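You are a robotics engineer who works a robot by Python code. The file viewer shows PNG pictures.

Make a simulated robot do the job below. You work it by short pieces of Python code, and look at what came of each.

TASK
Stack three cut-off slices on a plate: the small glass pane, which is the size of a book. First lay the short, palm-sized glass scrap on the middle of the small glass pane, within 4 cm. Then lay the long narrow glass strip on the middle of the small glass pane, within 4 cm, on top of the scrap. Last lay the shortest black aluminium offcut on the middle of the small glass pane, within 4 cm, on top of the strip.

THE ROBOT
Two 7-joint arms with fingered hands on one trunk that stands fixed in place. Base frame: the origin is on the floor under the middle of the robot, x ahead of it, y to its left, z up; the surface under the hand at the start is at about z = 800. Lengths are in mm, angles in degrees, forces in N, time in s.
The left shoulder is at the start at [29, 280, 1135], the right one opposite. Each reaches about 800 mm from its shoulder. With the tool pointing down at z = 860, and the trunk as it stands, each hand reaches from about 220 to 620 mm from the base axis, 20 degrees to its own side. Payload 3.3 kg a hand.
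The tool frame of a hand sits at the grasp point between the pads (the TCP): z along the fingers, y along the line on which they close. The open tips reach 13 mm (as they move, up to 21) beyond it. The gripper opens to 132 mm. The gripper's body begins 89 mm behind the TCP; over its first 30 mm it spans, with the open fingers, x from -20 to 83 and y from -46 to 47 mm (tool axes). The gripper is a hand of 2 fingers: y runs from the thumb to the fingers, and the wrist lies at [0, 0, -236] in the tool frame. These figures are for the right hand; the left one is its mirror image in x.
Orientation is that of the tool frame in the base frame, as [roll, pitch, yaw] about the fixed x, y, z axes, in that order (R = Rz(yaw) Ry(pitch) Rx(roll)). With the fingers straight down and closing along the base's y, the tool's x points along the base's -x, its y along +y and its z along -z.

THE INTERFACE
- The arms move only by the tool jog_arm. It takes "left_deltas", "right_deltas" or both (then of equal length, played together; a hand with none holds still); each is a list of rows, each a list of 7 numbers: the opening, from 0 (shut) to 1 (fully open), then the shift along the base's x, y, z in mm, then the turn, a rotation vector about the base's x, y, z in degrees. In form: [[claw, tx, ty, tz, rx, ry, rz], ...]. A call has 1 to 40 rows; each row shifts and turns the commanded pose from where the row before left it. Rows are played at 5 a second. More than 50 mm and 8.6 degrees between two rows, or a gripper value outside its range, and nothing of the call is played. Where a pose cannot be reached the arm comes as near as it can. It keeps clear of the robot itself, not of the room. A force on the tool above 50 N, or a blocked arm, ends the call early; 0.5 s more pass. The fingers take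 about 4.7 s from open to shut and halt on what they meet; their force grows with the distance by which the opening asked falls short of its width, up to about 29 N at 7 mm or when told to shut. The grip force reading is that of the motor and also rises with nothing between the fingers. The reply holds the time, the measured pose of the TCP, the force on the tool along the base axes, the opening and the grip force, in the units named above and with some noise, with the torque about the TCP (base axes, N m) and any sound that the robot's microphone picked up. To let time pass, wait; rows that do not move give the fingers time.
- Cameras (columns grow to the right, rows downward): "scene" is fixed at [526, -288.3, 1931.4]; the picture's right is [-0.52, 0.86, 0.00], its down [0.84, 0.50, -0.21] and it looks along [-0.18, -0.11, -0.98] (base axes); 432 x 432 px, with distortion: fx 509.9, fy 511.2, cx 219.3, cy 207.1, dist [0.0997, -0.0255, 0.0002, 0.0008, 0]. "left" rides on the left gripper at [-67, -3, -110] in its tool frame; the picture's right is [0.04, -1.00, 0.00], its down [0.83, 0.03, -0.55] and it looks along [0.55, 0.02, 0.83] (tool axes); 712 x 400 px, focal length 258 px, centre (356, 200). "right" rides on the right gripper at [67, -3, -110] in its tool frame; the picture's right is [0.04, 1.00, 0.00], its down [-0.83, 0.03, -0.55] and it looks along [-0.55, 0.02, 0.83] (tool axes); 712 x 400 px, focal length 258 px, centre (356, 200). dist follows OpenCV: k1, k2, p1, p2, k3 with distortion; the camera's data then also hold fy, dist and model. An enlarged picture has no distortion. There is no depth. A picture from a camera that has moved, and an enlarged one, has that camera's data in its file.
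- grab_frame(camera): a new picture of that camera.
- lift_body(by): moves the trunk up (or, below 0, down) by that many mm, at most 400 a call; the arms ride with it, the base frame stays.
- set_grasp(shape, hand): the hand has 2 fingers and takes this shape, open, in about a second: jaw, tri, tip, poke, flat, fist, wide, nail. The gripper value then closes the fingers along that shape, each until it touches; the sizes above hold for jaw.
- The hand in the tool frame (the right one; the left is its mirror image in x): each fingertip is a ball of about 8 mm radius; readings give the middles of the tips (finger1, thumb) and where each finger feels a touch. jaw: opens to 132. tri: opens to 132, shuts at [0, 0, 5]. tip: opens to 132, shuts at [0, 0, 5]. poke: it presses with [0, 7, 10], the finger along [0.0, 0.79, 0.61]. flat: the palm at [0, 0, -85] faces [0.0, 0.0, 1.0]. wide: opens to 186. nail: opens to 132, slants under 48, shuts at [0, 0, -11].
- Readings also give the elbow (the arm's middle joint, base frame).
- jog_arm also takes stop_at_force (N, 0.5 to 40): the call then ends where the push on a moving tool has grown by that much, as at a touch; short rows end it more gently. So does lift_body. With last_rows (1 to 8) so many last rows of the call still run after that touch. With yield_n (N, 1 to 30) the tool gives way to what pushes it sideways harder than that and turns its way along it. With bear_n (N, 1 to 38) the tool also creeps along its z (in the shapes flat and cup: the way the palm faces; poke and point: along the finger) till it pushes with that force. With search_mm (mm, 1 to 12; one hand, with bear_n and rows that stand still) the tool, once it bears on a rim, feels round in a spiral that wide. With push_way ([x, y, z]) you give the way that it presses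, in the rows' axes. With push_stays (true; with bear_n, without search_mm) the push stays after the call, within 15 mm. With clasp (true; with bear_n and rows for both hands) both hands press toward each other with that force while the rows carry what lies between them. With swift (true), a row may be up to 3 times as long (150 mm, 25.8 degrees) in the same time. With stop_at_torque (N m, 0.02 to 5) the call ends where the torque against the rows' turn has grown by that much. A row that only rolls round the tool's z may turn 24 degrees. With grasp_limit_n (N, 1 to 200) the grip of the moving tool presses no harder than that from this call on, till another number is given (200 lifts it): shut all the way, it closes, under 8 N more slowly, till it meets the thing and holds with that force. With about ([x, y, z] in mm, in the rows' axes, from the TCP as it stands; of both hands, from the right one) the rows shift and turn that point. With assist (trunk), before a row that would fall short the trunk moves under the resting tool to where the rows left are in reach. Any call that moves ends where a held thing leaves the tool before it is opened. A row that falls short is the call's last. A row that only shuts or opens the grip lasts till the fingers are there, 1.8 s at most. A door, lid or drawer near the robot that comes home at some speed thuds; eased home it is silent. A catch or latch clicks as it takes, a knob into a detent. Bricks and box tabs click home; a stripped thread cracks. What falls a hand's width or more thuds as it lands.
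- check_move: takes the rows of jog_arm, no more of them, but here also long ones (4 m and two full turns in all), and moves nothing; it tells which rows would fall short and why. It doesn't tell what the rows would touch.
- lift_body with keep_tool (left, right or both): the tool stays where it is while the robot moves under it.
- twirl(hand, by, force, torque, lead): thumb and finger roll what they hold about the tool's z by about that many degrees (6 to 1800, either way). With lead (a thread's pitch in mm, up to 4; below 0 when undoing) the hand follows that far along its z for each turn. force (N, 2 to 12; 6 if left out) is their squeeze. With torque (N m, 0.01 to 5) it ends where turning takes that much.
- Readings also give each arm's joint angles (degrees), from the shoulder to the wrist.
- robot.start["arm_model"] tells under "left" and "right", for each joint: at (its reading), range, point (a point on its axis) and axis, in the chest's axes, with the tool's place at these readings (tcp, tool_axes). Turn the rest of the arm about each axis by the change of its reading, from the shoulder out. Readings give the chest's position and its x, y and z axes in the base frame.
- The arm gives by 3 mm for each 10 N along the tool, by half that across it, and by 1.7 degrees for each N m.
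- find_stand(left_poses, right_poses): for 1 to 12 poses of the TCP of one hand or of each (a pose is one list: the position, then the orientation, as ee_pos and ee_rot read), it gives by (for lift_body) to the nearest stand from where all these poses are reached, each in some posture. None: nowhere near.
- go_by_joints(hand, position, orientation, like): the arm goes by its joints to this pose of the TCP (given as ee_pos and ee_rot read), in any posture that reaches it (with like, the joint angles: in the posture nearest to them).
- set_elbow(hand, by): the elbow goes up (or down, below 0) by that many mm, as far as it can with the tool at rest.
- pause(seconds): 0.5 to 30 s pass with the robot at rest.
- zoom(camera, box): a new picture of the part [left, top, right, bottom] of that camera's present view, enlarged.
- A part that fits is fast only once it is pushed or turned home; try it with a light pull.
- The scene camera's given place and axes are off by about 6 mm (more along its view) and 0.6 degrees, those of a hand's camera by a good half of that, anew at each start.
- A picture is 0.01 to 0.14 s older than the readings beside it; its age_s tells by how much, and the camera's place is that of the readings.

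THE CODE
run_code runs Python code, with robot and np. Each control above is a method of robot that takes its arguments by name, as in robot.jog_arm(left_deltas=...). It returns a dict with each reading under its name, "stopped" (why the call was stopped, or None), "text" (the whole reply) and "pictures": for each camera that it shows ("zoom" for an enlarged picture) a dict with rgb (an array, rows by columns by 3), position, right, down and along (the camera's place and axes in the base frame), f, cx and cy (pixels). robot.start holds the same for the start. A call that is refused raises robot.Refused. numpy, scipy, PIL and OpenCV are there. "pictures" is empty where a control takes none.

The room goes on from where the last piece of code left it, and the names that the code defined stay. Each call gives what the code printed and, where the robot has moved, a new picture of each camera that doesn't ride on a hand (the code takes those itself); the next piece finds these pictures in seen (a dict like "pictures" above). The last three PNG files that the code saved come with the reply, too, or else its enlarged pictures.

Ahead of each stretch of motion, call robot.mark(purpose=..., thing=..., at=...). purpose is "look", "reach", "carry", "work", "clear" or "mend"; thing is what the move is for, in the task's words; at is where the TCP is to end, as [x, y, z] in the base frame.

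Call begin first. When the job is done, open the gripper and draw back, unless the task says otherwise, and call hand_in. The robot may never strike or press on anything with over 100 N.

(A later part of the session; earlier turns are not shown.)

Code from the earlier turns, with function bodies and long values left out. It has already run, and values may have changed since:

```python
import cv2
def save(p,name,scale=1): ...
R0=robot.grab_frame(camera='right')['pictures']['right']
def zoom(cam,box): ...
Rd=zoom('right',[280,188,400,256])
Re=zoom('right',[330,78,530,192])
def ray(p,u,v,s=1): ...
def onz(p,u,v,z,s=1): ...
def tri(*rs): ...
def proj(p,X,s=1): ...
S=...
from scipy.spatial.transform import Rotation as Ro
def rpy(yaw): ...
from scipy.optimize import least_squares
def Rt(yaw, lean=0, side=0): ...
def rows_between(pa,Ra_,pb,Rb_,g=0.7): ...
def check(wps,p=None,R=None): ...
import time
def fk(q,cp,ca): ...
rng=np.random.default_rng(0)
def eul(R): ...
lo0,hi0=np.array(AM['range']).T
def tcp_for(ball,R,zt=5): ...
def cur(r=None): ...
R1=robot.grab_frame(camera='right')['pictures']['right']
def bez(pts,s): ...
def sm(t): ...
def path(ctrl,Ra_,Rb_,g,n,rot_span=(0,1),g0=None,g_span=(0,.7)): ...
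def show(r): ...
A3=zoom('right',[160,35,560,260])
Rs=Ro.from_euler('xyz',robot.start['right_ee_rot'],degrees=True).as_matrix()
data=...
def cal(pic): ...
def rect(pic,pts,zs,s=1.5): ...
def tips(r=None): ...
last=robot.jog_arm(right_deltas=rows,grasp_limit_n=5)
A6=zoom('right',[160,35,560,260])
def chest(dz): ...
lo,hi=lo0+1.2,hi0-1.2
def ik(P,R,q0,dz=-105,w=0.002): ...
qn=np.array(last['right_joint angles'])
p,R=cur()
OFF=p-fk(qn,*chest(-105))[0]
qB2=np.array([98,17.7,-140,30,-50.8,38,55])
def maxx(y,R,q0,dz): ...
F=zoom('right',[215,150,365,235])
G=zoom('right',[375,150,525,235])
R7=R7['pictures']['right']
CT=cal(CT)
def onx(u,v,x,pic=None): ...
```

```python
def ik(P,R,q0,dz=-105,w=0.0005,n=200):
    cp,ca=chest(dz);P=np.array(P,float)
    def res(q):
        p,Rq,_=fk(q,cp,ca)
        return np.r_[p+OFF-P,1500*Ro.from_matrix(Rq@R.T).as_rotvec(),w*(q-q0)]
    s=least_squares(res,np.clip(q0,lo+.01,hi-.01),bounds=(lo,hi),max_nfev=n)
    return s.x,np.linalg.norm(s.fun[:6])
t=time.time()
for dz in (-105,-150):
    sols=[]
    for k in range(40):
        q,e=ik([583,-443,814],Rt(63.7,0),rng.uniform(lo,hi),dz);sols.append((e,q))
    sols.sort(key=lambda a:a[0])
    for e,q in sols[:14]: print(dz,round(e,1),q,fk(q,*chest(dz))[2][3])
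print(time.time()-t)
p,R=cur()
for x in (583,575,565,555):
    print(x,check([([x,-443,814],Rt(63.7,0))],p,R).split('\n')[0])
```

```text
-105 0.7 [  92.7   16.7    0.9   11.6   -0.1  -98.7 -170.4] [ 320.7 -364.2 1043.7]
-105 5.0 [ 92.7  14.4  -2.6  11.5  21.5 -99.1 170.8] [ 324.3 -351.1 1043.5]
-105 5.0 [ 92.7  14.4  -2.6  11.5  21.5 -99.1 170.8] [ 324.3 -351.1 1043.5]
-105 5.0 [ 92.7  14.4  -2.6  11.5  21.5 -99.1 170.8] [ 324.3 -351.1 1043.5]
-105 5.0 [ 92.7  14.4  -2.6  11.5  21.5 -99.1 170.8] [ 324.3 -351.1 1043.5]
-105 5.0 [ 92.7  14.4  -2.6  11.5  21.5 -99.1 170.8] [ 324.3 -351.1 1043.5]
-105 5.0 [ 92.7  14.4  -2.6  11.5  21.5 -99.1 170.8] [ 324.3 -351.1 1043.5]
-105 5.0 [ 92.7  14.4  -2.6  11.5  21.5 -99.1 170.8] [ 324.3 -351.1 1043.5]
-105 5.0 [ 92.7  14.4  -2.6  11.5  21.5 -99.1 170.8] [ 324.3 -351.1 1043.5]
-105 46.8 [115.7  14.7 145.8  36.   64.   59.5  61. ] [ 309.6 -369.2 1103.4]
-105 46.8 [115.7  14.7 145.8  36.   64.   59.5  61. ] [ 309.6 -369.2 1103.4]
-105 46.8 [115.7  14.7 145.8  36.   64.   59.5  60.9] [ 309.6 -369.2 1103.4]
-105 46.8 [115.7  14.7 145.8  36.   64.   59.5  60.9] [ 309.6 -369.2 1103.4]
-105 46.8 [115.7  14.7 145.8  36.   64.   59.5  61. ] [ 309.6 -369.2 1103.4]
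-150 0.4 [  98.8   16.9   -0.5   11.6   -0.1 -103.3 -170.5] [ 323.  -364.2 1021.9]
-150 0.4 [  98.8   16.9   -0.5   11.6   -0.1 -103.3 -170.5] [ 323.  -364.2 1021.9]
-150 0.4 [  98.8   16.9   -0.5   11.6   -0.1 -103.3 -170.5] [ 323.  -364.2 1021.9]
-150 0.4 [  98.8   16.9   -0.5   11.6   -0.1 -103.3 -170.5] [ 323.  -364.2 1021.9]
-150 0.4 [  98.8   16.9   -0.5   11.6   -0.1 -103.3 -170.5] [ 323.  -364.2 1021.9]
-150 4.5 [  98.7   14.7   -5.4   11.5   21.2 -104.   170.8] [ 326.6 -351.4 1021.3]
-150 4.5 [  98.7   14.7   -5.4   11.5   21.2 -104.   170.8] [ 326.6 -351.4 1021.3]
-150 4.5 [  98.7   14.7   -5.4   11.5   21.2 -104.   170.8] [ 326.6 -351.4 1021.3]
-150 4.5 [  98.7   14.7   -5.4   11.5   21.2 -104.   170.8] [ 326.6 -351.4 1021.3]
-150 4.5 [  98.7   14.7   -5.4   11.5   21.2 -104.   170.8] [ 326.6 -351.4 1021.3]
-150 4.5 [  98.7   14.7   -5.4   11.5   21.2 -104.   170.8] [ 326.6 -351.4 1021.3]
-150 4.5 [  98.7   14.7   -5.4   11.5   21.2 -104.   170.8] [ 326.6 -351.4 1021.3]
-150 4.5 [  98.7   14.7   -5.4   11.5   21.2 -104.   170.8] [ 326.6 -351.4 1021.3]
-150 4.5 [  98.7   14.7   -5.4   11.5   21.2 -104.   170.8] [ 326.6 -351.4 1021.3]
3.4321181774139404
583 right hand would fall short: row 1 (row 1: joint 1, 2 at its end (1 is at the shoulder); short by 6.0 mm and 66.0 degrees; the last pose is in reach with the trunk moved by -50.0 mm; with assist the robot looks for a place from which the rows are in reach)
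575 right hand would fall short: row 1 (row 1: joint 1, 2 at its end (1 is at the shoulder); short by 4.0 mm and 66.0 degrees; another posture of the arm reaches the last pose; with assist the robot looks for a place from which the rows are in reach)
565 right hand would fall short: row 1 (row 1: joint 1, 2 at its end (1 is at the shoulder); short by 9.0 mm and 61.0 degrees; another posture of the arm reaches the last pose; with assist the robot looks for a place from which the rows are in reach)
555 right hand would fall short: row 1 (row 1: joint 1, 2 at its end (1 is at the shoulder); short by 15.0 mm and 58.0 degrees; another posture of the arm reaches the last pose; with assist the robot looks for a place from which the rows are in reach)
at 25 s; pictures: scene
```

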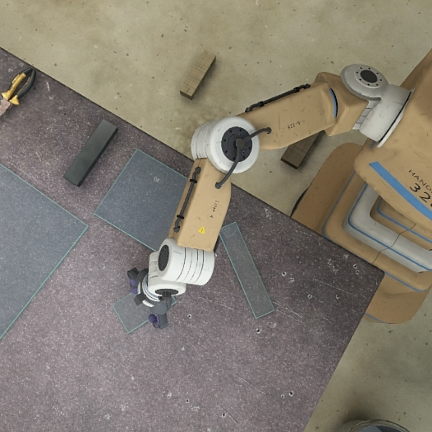

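```python
print('strip',[onz(cal(Re),*t,804.7,1.5)[:2] for t in S['strip'][3]])
print('stripR1',[onz(cal(R1),*t,804.7,1.5)[:2] for t in [(594,152),(725,333),(556,199)]])
print('pane',[onz(cal(R0),*t,804.7,1.5)[:2] for t in S['pane'][3]],onz(cal(Re),129,517,804.7,1.5))
print('paneR1',[onz(cal(R1),*t,804.7,1.5)[:2] for t in [(173,86),(537,102),(528,318)]])
print('scrap0',[onz(cal(Rd),*t,804.7,1.5)[:2] for t in S['scrap'][3]])
print('scrap3',[onz(cal(A3),*t,805.2,1.5)[:2] for t in [(236,39),(833,65),(648,522),(383,512)]])
p,R=cur()
for y in (-330,-345,-360,-375,-450):
    out=[]
    for x in range(455,505,5):
        c=check([([540,y,816],Rt(0,17)),([x,y,816],Rt(0,6)),([x,y,814],Rt(0,0))],p,R)
        out.append((x,'ok' if c.startswith('every') else c.split('short by')[1].split(';')[0]))
    print(y,out)
```

```text
strip [array([ 326.4, -367.3]), array([ 450.2, -196.4]), array([ 486.5, -222.5]), array([ 362.6, -393.4])]
stripR1 [array([ 326.9, -367.4]), array([ 485.8, -222.8]), array([ 362.1, -392.1])]
pane [array([ 295.4, -649.1]), array([ 295.9, -410. ]), array([ 475.8, -411.3]), array([ 475.1, -651.9])] [ 475.1 -410.5  804.7]
paneR1 [array([ 296.2, -647.2]), array([ 296.5, -409.3]), array([ 475. , -410.1])]
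scrap0 [array([ 516.7, -443.1]), array([ 547.1, -379.7]), array([ 654.8, -431.4]), array([ 624.5, -494.3])]
scrap3 [array([ 516.4, -443. ]), array([ 546.7, -379.1]), array([ 655.9, -430.8]), array([ 625.2, -494. ])]
-330 [(455, 'ok'), (460, 'ok'), (465, 'ok'), (470, 'ok'), (475, 'ok'), (480, 'ok'), (485, ' 1.0 mm and 3.0 degrees'), (490, ' 2.0 mm and 3.0 degrees'), (495, ' 2.0 mm and 5.0 degrees'), (500, ' 2.0 mm and 5.0 degrees')]
-345 [(455, 'ok'), (460, 'ok'), (465, 'ok'), (470, 'ok'), (475, 'ok'), (480, 'ok'), (485, 'ok'), (490, 'ok'), (495, ' 2.0 mm and 3.0 degrees'), (500, ' 2.0 mm and 4.0 degrees')]
-360 [(455, 'ok'), (460, 'ok'), (465, 'ok'), (470, 'ok'), (475, 'ok'), (480, 'ok'), (485, 'ok'), (490, 'ok'), (495, 'ok'), (500, ' 2.0 mm and 3.0 degrees')]
-375 [(455, 'ok'), (460, 'ok'), (465, 'ok'), (470, 'ok'), (475, 'ok'), (480, 'ok'), (485, 'ok'), (490, 'ok'), (495, 'ok'), (500, 'ok')]
-450 [(455, 'ok'), (460, 'ok'), (465, 'ok'), (470, 'ok'), (475, 'ok'), (480, 'ok'), (485, 'ok'), (490, 'ok'), (495, 'ok'), (500, 'ok')]
at 25 s; pictures: scene
```

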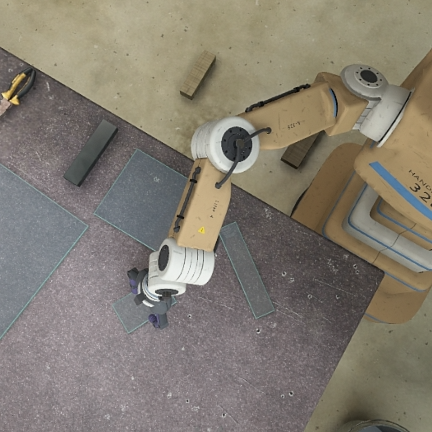

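```python
PANE=np.array([[295.6,-649],[296,-409.7],[475.4,-410.6],[475.1,-650.5]]);STRIP=np.array([[326.5,-367.3],[450.2,-196.4],[486.3,-222.6],[362.4,-393]])
def pseg(P,a,b):
    t=np.clip((P-a)@(b-a)/((b-a)@(b-a)),0,1);return np.linalg.norm(P-a-t*(b-a))
def ppoly(P,poly): return -cv2.pointPolygonTest(poly.astype(np.float32),(float(P[0]),float(P[1])),True)
def polyd(A_,B_): return min(min(ppoly(a,B_) for a in A_),min(ppoly(b,A_) for b in B_))
def uv(th): t=np.radians(th);return np.array([np.cos(t),np.sin(t)]),np.array([-np.sin(t),np.cos(t)])
def clear(c,th):
    c=np.array(c,float);u,v=uv(th);Sx=np.array([c+60*u+35*v,c+60*u-35*v,c-60*u-35*v,c-60*u+35*v])
    return np.array([polyd(Sx,PANE),polyd(Sx,STRIP),ppoly(c-46*v,PANE)-9,ppoly(c+46*v,STRIP)-9,ppoly(c-74*u,PANE)-9,ppoly(c-74*u,STRIP)-9])
for th in (0,10,20,30,40):
    best=[]
    for y in range(-365,-325,3):
        x=479-(y+355)*0.42
        cl=clear([x,y],th);best.append((cl.min(),x,y,cl))
    print(th,max(best,key=lambda a:a[0]))
rect(A6,[(241,-9),(830,20),(644,513),(376,503)],(805,))
rect(R7,[(373,48),(706,63),(601,340),(448,335)],(805,))
```

```text
0 (np.float64(0.992038690888504), 478.16, -353, array([22.3,  1. ,  2.9, 34.1, 48.2,  1.3]))
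10 (np.float64(6.03692696548794), 479.42, -356, array([ 9.5,  6. ,  6.2, 30.8, 32.4, 12.5]))
20 (np.float64(4.762953573518791), 476.9, -350, array([ 7. ,  4.8, 15.5, 20.2, 25.9, 17. ]))
30 (np.float64(5.389768035355962), 474.38, -344, array([ 6.1,  5.4, 25.6, 10.7, 20.3, 22.7]))
40 (np.float64(4.091984833054311), 473.12, -341, array([ 4.1, 10.5, 34.9,  5.3, 12.7, 32.1]))
805 [ 580.2 -444.8  805. ] [ 70.1 120.2  69.8 118.8] [-26.3 -26.4  63.7  62.5]
805 [ 579.5 -445.3  805. ] [ 70.4 119.2  70.5 118.2] [-26.7 -26.7  63.9  63.1]
at 25 s; pictures: none, as the robot has not moved
```

```python
robot.mark(purpose='mend',thing='short, palm-sized glass scrap',at=[580,-443,814])
last=robot.set_grasp(shape='jaw',hand='right')
g=0.55
rows=[[g,-0.05,-0.05,0,0,0,0]]*10
last=robot.jog_arm(right_deltas=rows,grasp_limit_n=10);show(last);tips()
last=robot.jog_arm(right_deltas=[[g,0,0,0,0,0,0]]*5,bear_n=6,push_way=[0,0,-1]);show(last);tips()
A6=zoom('right',[160,35,560,260]);save({'rgb':(A6['rgb']/255.)**0.7*255},'a.png',1.5)
```

```text
t: 29.2
right_ee_pos: [580.9, -444.6, 818.4]
right_ee_rot: [179.6, 20.8, 153.8]
right_ft_force: [-0.1, -0.4, -0.6]
right_wrist_torque: [0.02, 0.03, -0.03]
right_finger_gap: 72.7
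right_gripper_force: 0.1
right_shape: jaw
right_fingertips: [[-0.1, 43.4, 5.2], [-0.3, -44.5, 4.8]]
right_joint angles: [-58.6, 145.3, 52.5, 63.7, -65.7, 11.7, 55.6]
right_elbow: [276.3, -428.6, 1123.3]
right joints allow a turn about the tool's z of: [120.0, -230.0]
chest position: [26.4, -0.5, 1028.6]
tips [ 601.7 -406.4  813.9  563.1 -485.4  813.7] mid [ 582.4 -445.9  813.8]
t: 30.7
right_ee_pos: [582.3, -444.1, 814.2]
right_ee_rot: [179.6, 21.0, 153.7]
right_ft_force: [-0.6, -0.4, 5.8]
right_mean force: [0.05, -0.27, 3.78]
right_wrist_torque: [-0.03, 0.06, -0.03]
right_finger_gap: 72.0
right_gripper_force: 0.0
right_shape: jaw
right_fingertips: [[-0.1, 43.4, 5.2], [-0.3, -44.5, 4.8]]
right_touch: [[5.2, 45.2, 14.0], [5.3, -50.4, 12.4]]
right_joint angles: [-59.3, 145.4, 52.4, 63.6, -65.1, 11.3, 55.9]
right_elbow: [277.8, -427.4, 1118.9]
right joints allow a turn about the tool's z of: [120.0, -230.0]
chest position: [25.5, 0.4, 1028.8]
tips [ 603.2 -406.   809.7  564.5 -484.9  809.5] mid [ 583.8 -445.4  809.6]
touch [array([ 602.4, -403.5,  799.6]), array([ 559.7, -489. ,  800.4])]
at 31 s; pictures: scene, a.png
```

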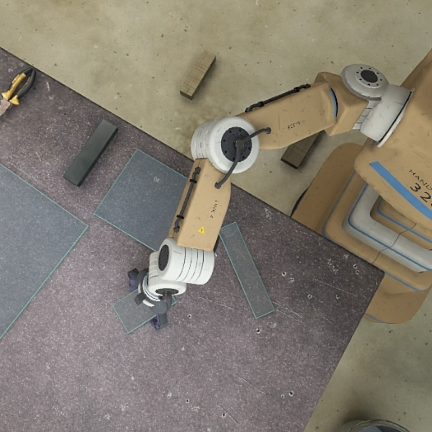

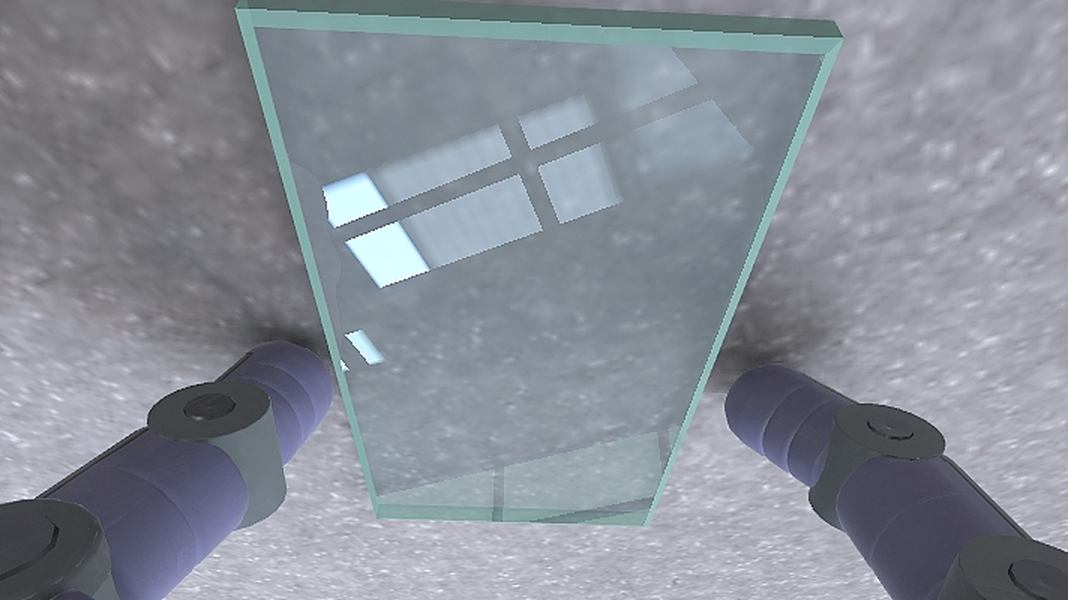

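```python
last=robot.jog_arm(right_deltas=[[0.46,0,0,0,0,0,0]]*5,grasp_limit_n=5);show(last);tips()
A6=zoom('right',[160,35,560,260]);save({'rgb':(A6['rgb']/255.)**0.7*255},'a.png',1.5)
```

```text
t: 32.6
right_ee_pos: [582.2, -444.3, 814.3]
right_ee_rot: [179.6, 21.1, 153.7]
right_ft_force: [-0.2, -1.5, 6.6]
right_mean force: [-0.48, -0.82, 6.24]
right_wrist_torque: [-0.02, 0.04, -0.01]
right_finger_gap: 61.7
right_gripper_force: 2.8
right_shape: jaw
right_fingertips: [[-0.8, 37.5, 4.9], [-0.4, -39.4, 3.8]]
right_touch: [[2.5, 35.0, 9.8], [2.8, -38.7, 11.4]]
right_joint angles: [-59.2, 145.4, 52.4, 63.7, -65.1, 11.2, 56.0]
right_elbow: [277.8, -427.4, 1118.9]
right joints allow a turn about the tool's z of: [120.0, -230.0]
chest position: [25.6, 0.2, 1028.8]
tips [ 601.  -411.7  810.3  566.4 -480.4  810.6] mid [ 583.7 -446.1  810.5]
touch [array([ 598.7, -413.4,  804.5]), array([ 566.5, -479.6,  802.4])]
at 33 s; pictures: scene, a.png
```

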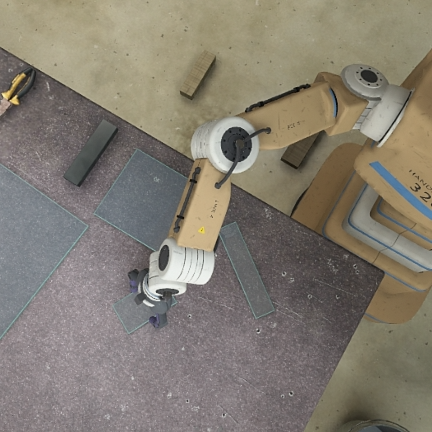

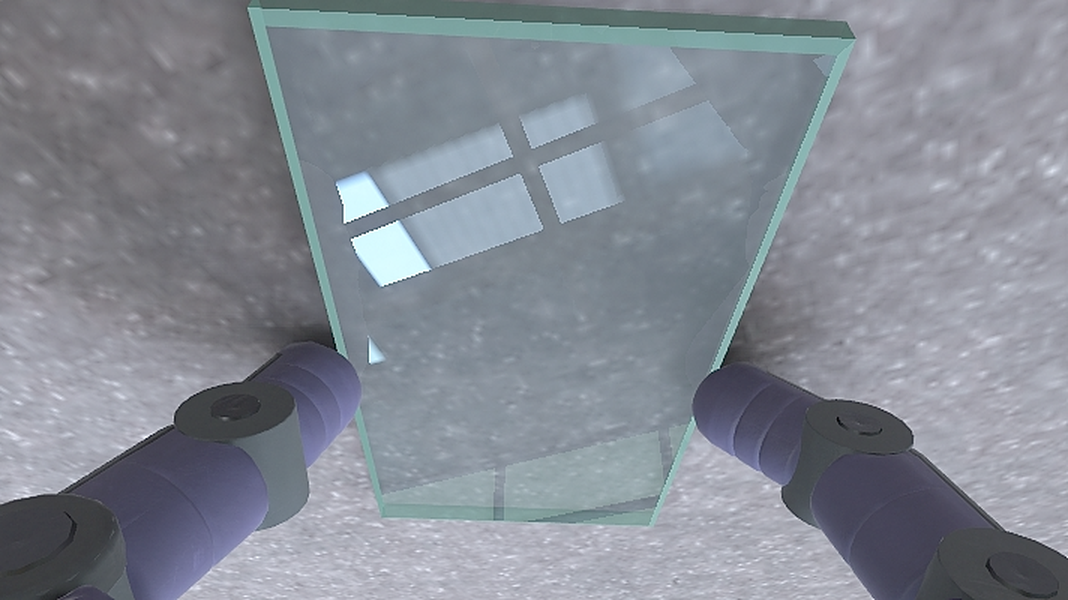

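```python
def brief(r):
    print(r['t'],'pos',r['right_ee_pos'],'rot',r['right_ee_rot'],'F',r.get('right_mean force',r['right_ft_force']),'T',r['right_wrist_torque'],'gap',r['right_finger_gap'],'grip',r['right_gripper_force'],'\n   tips',r['right_fingertips'],'touch',r.get('right_touch'),r['stopped'],[l for l in r['text'].split('\n') if 'sound' in l or 'heard' in l])
last=robot.jog_arm(right_deltas=[[0.33,0,0,0,0,0,0]]*4,grasp_limit_n=5);brief(last)
last=robot.jog_arm(right_deltas=[[0.33,0,0,0,0,0,0]]*4,grasp_limit_n=9);brief(last)
A6=zoom('right',[160,35,560,260]);save({'rgb':(A6['rgb']/255.)**0.7*255},'a.png',1.5)
```

```text
33.8 pos [581.7, -441.5, 815.8] rot [179.5, 21.2, 153.7] F [0.16, -0.99, 7.18] T [-0.09, 0.01, 0.0] gap 53.8 grip 5.1 
   tips [[0.5, 33.0, 4.2], [0.1, -35.4, 3.6]] touch [[2.3, 32.7, 11.9], [3.1, -35.4, 10.0]] None []
34.6 pos [581.7, -441.5, 815.9] rot [179.5, 21.2, 153.7] F [0.14, 0.21, 8.07] T [-0.05, 0.01, -0.02] gap 52.3 grip 8.8 
   tips [[-0.6, 33.0, 3.9], [0.2, -34.5, 3.6]] touch [[1.4, 32.9, 12.0], [1.4, -35.4, 11.9]] None []
at 35 s; pictures: scene, a.png
```

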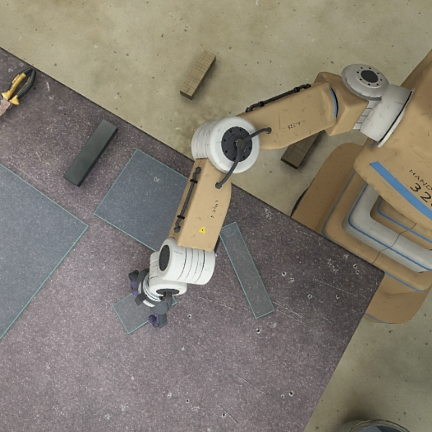

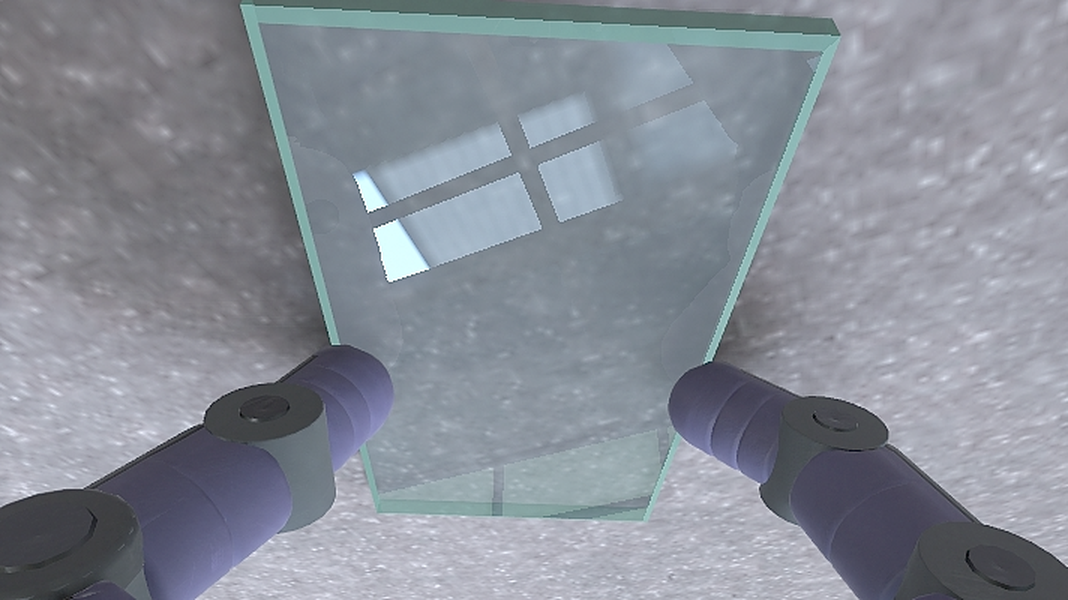

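```python
robot.mark(purpose='carry',thing='short, palm-sized glass scrap',at=[384,-530,818])
ims=[]
for k in range(5):
    last=robot.jog_arm(right_deltas=[[0.33,0,0,0.55,0,0,0]]*2);brief(last)
    ims.append(zoom('right',[160,25,560,250]))
    if last['stopped'] or last['right_finger_gap']<48: break
save({'rgb':(ims[-1]['rgb']/255.)**0.7*255},'a.png',1.5)
save({'rgb':(np.vstack([i['rgb'][:90] for i in ims]+[i['rgb'][220:330] for i in ims])/255.)**0.7*255},'b.png',1.5)
```

```text
35.1 pos [581.7, -441.9, 816.0] rot [179.5, 21.1, 153.7] F [-0.4, 0.1, 6.6] T [-0.04, 0.02, 0.0] gap 52.0 grip 9.0 
   tips [[-0.6, 33.0, 3.9], [0.2, -34.5, 3.6]] touch [[1.0, 33.3, 12.8], [2.5, -34.0, 12.0]] None []
35.6 pos [581.6, -441.9, 816.1] rot [179.5, 21.1, 153.7] F [0.5, 0.6, 5.7] T [-0.02, 0.04, 0.05] gap 52.0 grip 9.1 
   tips [[-0.6, 33.0, 3.9], [0.2, -34.5, 3.6]] touch [[0.4, 33.0, 13.1], [2.1, -35.2, 12.0]] None []
36.3 pos [580.9, -442.2, 816.6] rot [179.6, 20.9, 153.8] F [1.7, 1.5, 1.9] T [-0.01, 0.01, 0.01] gap 51.8 grip 9.5 
   tips [[-0.6, 33.0, 3.9], [0.2, -34.5, 3.6]] touch [[1.6, 33.3, 13.3], [1.5, -36.5, 12.1]] None []
36.9 pos [580.5, -443.2, 817.2] rot [179.8, 20.8, 153.9] F [0.3, 0.0, 0.2] T [-0.01, 0.02, 0.0] gap 51.7 grip 8.5 
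   tips [[-0.6, 33.0, 3.9], [0.2, -34.5, 3.6]] touch [[0.5, 33.3, 14.6], [1.3, -35.8, 12.9]] None []
37.5 pos [580.9, -444.5, 817.5] rot [179.6, 21.0, 153.7] F [-0.2, 0.1, -1.8] T [0.02, 0.03, -0.02] gap 51.7 grip 8.9 
   tips [[-0.6, 33.0, 3.9], [0.2, -34.5, 3.6]] touch [[2.1, 33.9, 13.9], [1.5, -36.3, 13.3]] None []
at 38 s; pictures: scene, a.png, b.png
```

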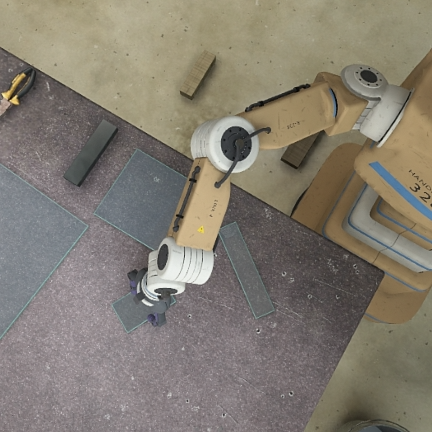

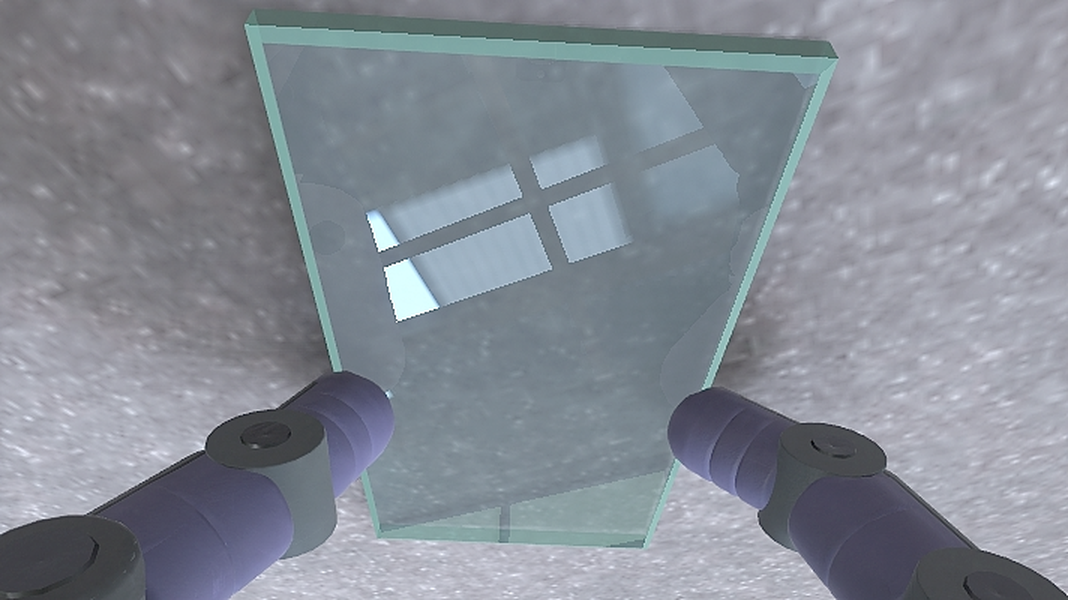

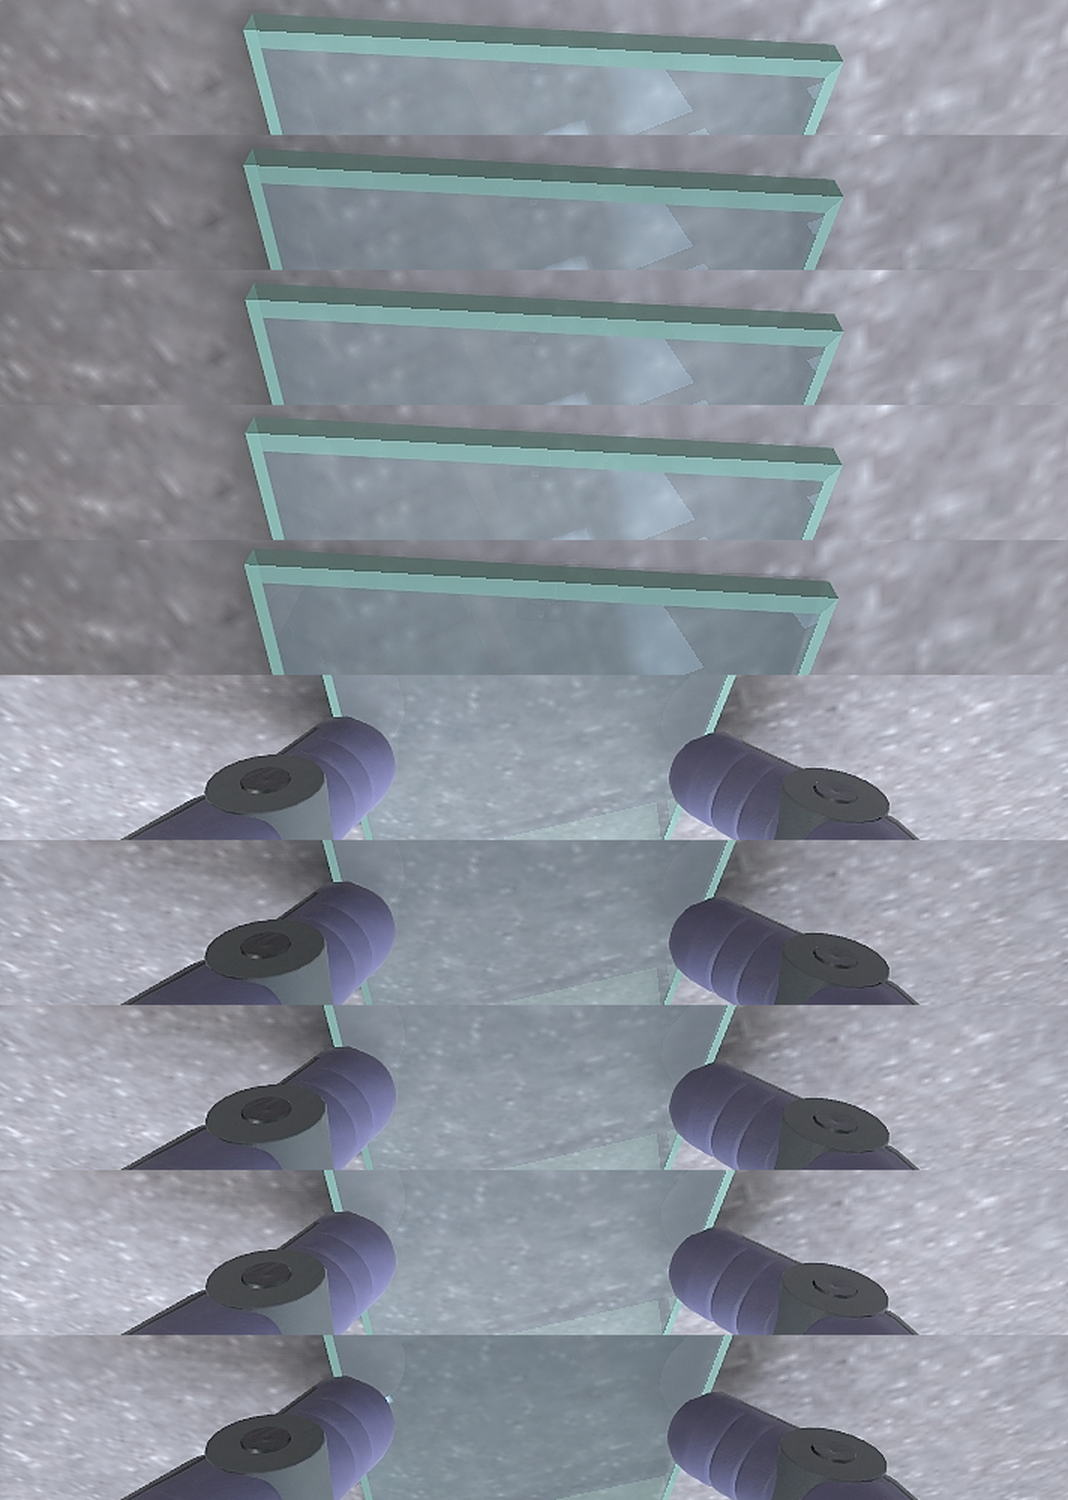

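```python
ims=[ims[-1]]
for k,d in enumerate((0.5,0.8,1.5)):
    last=robot.jog_arm(right_deltas=[[0.33,0,0,d,0,0,0]]*2);brief(last)
    ims.append(zoom('right',[160,25,560,250]))
    if last['stopped'] or last['right_finger_gap']<48: break
save({'rgb':(ims[-1]['rgb']/255.)**0.7*255},'a.png',1.5)
save({'rgb':(np.vstack([i['rgb'][:90] for i in ims]+[i['rgb'][220:390] for i in ims])/255.)**0.7*255},'b.png',1.5)
```

```text
38.0 pos [581.0, -444.7, 819.3] rot [179.6, 20.9, 153.8] F [0.8, 0.4, -0.3] T [-0.02, -0.01, -0.01] gap 51.7 grip 9.2 
   tips [[-0.6, 33.0, 3.9], [0.2, -34.5, 3.6]] touch [[2.6, 32.4, 14.3], [2.3, -36.3, 12.8]] None []
38.9 pos [580.5, -444.3, 820.4] rot [179.6, 20.9, 153.8] F [0.4, -0.7, -0.3] T [0.02, 0.0, -0.01] gap 51.7 grip 8.8 
   tips [[-0.6, 33.0, 3.9], [0.2, -34.5, 3.6]] touch [[1.8, 32.3, 14.2], [1.9, -37.1, 12.7]] None []
39.6 pos [580.7, -444.7, 824.7] rot [179.5, 20.9, 153.6] F [-0.3, -0.6, -2.1] T [0.03, 0.02, -0.01] gap 51.7 grip 9.1 
   tips [[-0.6, 33.0, 3.9], [0.2, -34.5, 3.6]] touch [[2.4, 32.8, 13.9], [1.9, -36.8, 13.2]] None []
at 40 s; pictures: scene, a.png, b.png
```

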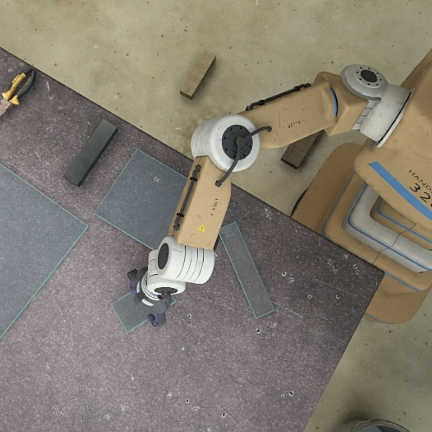

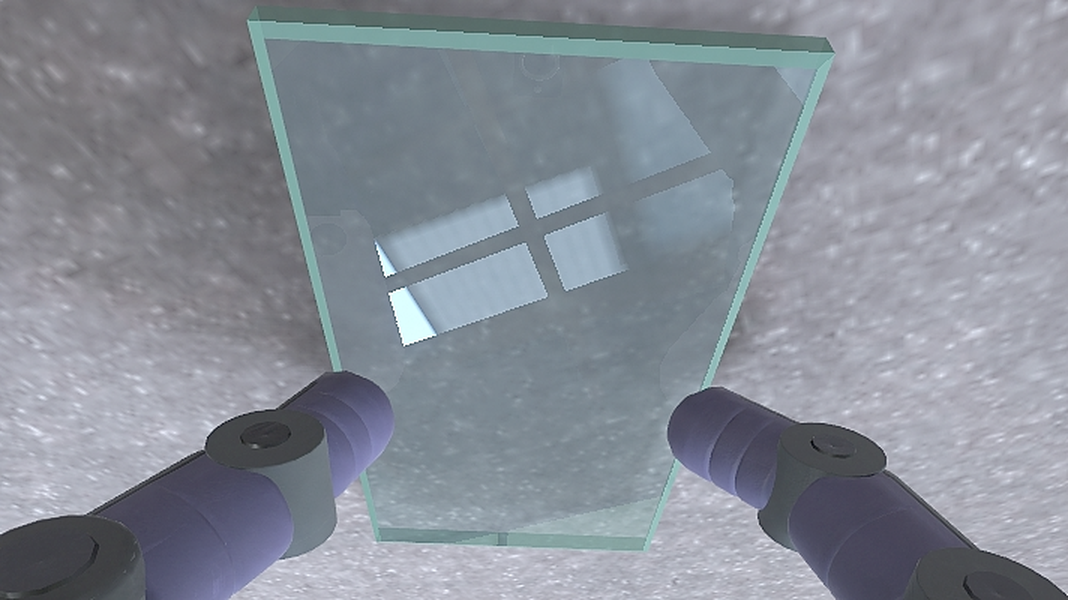

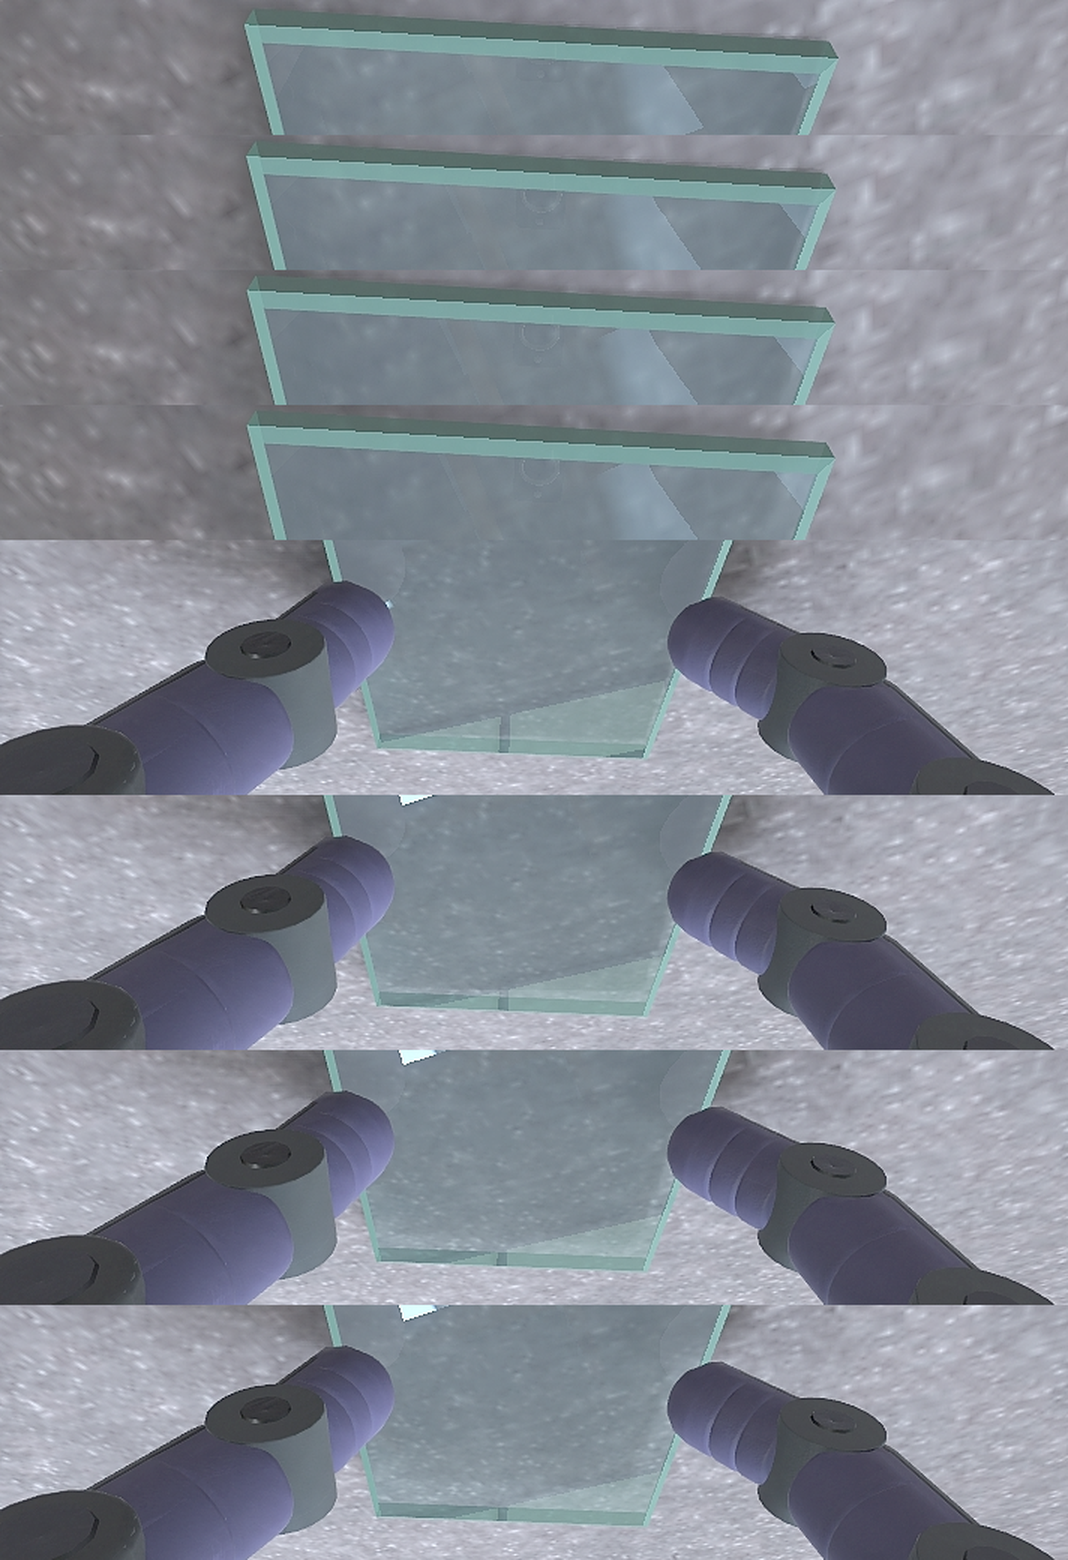

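```python
p,R=cur()
Q=Ro.from_euler('z',26.3,degrees=True).as_matrix()@R
tgt=np.array([384.5,-530,829])
rows=path([p,p+[-12,-5,18],[470,-492,833],tgt+[12,5,6],tgt],R,Q,0.33,22)
print(np.cumsum(np.array(rows)[:,1:4],0)+p)
c=robot.check_move(right_deltas=rows+[[.33,0,0,-12,0,0,0]])['text'];print(c)
if c.startswith('every'):
    last=robot.jog_arm(right_deltas=rows);show(last)
A8=zoom('right',[160,25,560,250]);save(A8,'a.png',1.5)
R8=robot.grab_frame(camera='right')['pictures']['right'];save(R8,'c.png',1.5)
```

```text
[[ 578.4 -445.7  827. ]
 [ 574.1 -447.5  829.4]
 [ 568.  -450.1  831.3]
 [ 560.4 -453.4  832.7]
 [ 551.6 -457.1  833.8]
 [ 541.7 -461.4  834.6]
 [ 531.  -466.   835.1]
 [ 519.7 -470.9  835.4]
 [ 507.8 -476.1  835.5]
 [ 495.6 -481.4  835.4]
 [ 483.2 -486.8  835.3]
 [ 470.9 -492.1  835. ]
 [ 458.7 -497.5  834.7]
 [ 446.8 -502.7  834.3]
 [ 435.5 -507.6  833.9]
 [ 424.8 -512.3  833.4]
 [ 415.  -516.7  832.9]
 [ 406.2 -520.5  832.3]
 [ 398.6 -523.9  831.7]
 [ 392.3 -526.6  830.9]
 [ 387.5 -528.7  830. ]
 [ 384.5 -530.   829. ]]
every row is in reach
right fingertips at the last pose, as now bent (base frame): [[386.0, -496.0, 811.0], [386.0, -563.0, 811.0]]
t: 44.5
right_ee_pos: [385.7, -527.5, 828.8]
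right_ee_rot: [179.5, 21.1, 179.8]
right_ft_force: [0.7, -0.6, -1.3]
right_wrist_torque: [0.0, -0.01, -0.01]
right_finger_gap: 51.7
right_gripper_force: 9.1
right_shape: jaw
right_fingertips: [[-0.6, 33.0, 3.9], [0.2, -34.5, 3.6]]
right_touch: [[2.7, 32.6, 14.2], [2.4, -36.9, 13.1]]
right_joint angles: [-9.1, 98.4, 28.4, 106.8, -80.3, 4.5, 21.8]
right_elbow: [80.8, -564.9, 1073.4]
right joints allow a turn about the tool's z of: [150.0, -200.0]
chest position: [24.7, -1.8, 1028.6]
at 44 s; pictures: scene, a.png, c.png
```

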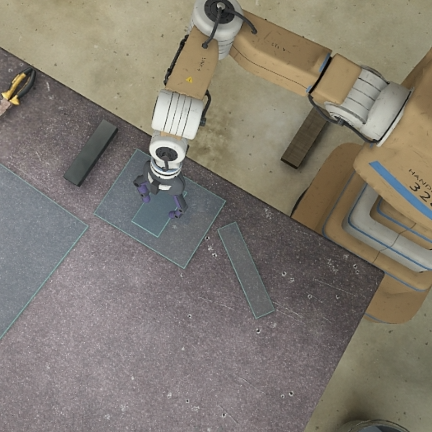

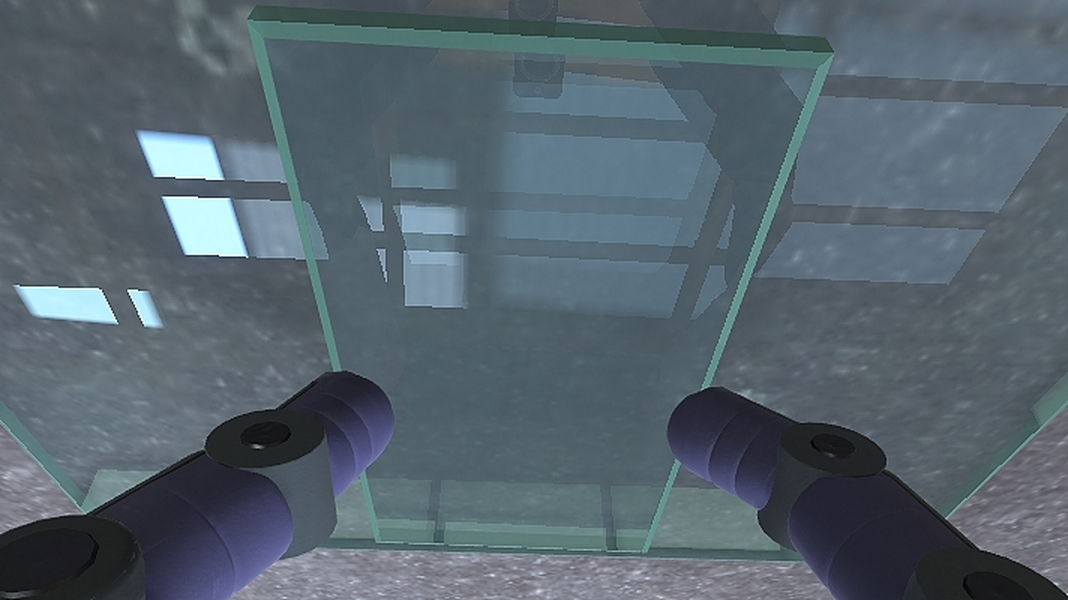

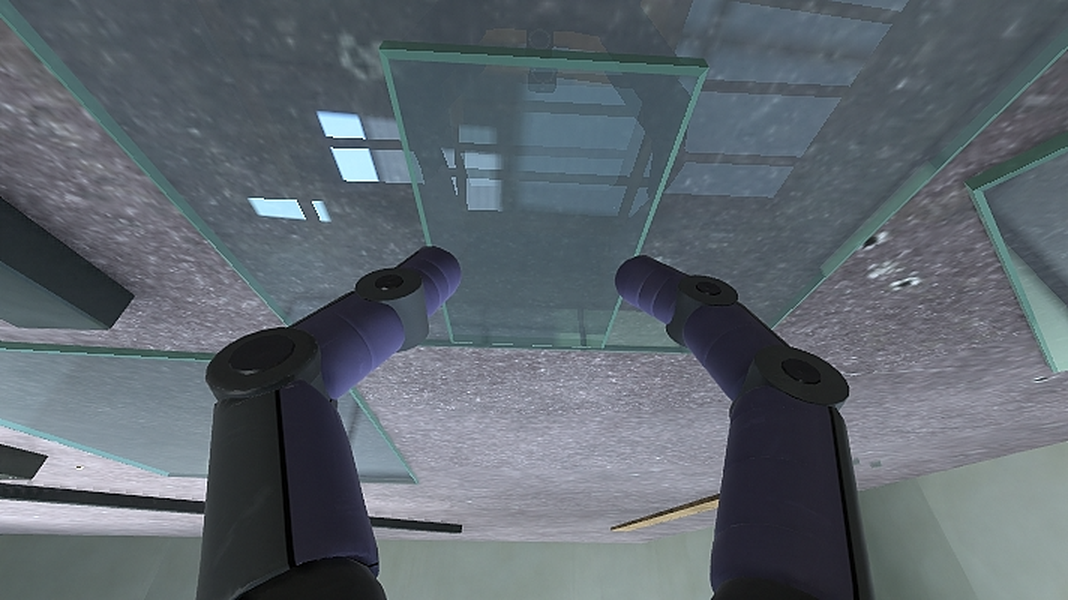

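```python
rect(R8,[(379,52),(709,68),(604,349),(451,343)],(816,817));tips()
rows=[[0.33,0,0,-1.5,0,0,0]]*3+[[0.33,0,0,-0.8,0,0,0]]*12
last=robot.jog_arm(right_deltas=rows,stop_at_force=2.5);show(last);tips()
R9=robot.grab_frame(camera='right')['pictures']['right'];save(R9,'c.png',1.5)
```

```text
816 [ 388.7 -529.7  816. ] [ 69.8 125.9  72.6 123.9] [-0.9  0.4 89.8 88.2]
817 [ 387.5 -529.7  817. ] [ 69.  124.5  71.8 122.5] [-0.9  0.4 89.8 88.2]
tips [ 387.7 -494.5  825.6  386.8 -562.   825.1] mid [ 387.2 -528.2  825.4]
touch [array([ 388.3, -494.8,  814.8]), array([ 388.2, -564.3,  815.4])]
t: 46.5
right_ee_pos: [384.1, -529.3, 821.3]
right_ee_rot: [179.6, 21.0, 179.7]
right_ft_force: [-0.4, 0.5, 0.3]
right_wrist_torque: [-0.03, 0.01, 0.0]
right_finger_gap: 51.7
right_gripper_force: 8.7
right_shape: jaw
right_fingertips: [[-0.6, 33.0, 3.9], [0.2, -34.5, 3.6]]
right_touch: [[1.1, 33.1, 13.6], [1.0, -37.2, 13.3]]
right_joint angles: [0.6, 101.4, 13.1, 108.0, -73.9, 5.8, 22.8]
right_elbow: [77.8, -563.7, 1090.1]
right joints allow a turn about the tool's z of: [150.0, -200.0]
chest position: [24.7, -1.3, 1029.2]
stopped in row 8 (right hand): the force on the tool changed by as much as was asked; the commanded pose now lies on the row's line, as far along as the tool got
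tips [ 386.1 -496.3  818.1  385.1 -563.8  817.6] mid [ 385.6 -530.   817.9]
touch [array([ 388. , -496.1,  808.4]), array([ 387.8, -566.4,  808.3])]
at 47 s; pictures: scene, c.png
```

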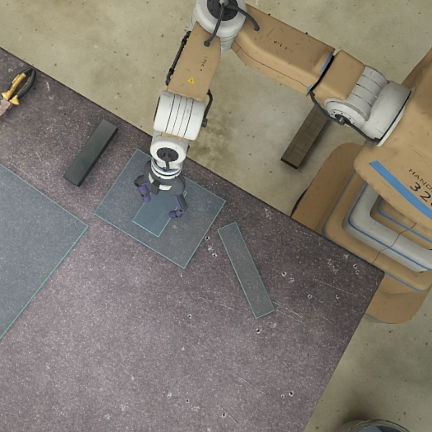

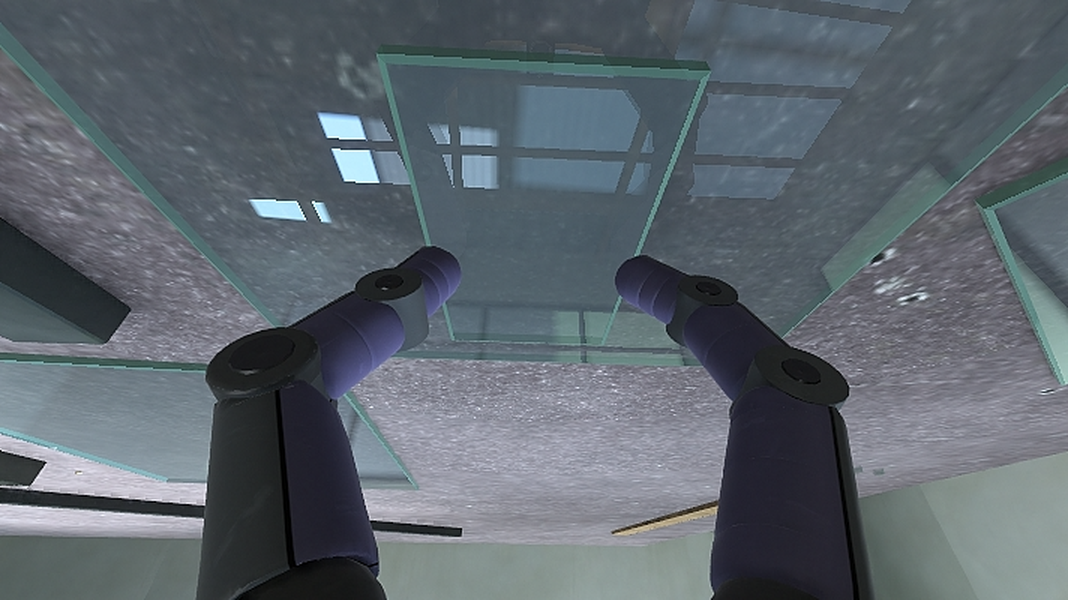

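```python
p,R=cur()
def Rh(yaw,lean=21,roll=179.6): return Ro.from_euler('xyz',[roll,lean,180+yaw],degrees=True).as_matrix()
Q=Rh(54.05)
tgt=tcp_for([406.6,-294.4,824],Q,5)
rel=[[0.46,0,0,0.3,0,0,0],[0.46,0,0,0.7,0,0,0],[0.46,0,0,2,0,0,0],[0.46,0,0,5,0,0,0]]
p1=p+[0,0,8]
rows=path([p1,p1+[0,10,35],tgt+[-2,-15,35],tgt],R,Q,0.40,14,g0=0.46)
c=robot.check_move(right_deltas=rel+rows+[[.4,0,0,-18,0,0,0]])['text'];print(c,np.abs(np.array(rows)).max(0))
if c.startswith('every'):
    robot.mark(purpose='clear',thing='short, palm-sized glass scrap',at=[float(x) for x in p1])
    last=robot.jog_arm(right_deltas=rel);brief(last)
    robot.mark(purpose='reach',thing='long narrow glass strip',at=[405.5,-296,814])
    last=robot.jog_arm(right_deltas=rows);show(last);tips()
R10=robot.grab_frame(camera='right')['pictures']['right'];save(R10,'c.png',1.5)
A10=zoom('right',[160,0,560,225]);save(A10,'a.png',1.5)
Z1=zoom('scene',[85,135,235,285]);save(Z1,'b.png',2)
```

```text
every row is in reach
right fingertips at the last pose, as now bent (base frame): [[380.0, -275.0, 807.0], [434.0, -314.0, 807.0]] [ 0.5  2.2 24.   6.3  0.   0.   5.8]
48.3 pos [384.4, -529.2, 829.9] rot [179.5, 21.0, 179.7] F [-0.2, -0.4, 0.1] T [0.0, 0.01, 0.04] gap 61.3 grip 0.0 
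   tips [[-0.3, 38.8, 5.5], [0.1, -39.2, 5.4]] touch None None []
t: 51.7
right_ee_pos: [404.6, -294.6, 829.7]
right_ee_rot: [179.4, 21.2, -125.4]
right_ft_force: [-0.1, 0.1, -0.6]
right_wrist_torque: [-0.02, 0.0, 0.0]
right_finger_gap: 53.4
right_gripper_force: 0.1
right_shape: jaw
right_fingertips: [[-0.6, 33.4, 5.0], [0.1, -35.2, 4.4]]
right_joint angles: [-27.6, 130.5, 30.4, 120.3, -41.0, 20.6, 11.7]
right_elbow: [174.7, -493.2, 1182.4]
right joints allow a turn about the tool's z of: [160.0, -190.0]
chest position: [24.2, -1.0, 1028.6]
tips [ 378.6 -273.4  825.6  434.2 -313.6  825.2] mid [ 406.4 -293.5  825.4]
at 52 s; pictures: scene, c.png, a.png, b.png
```

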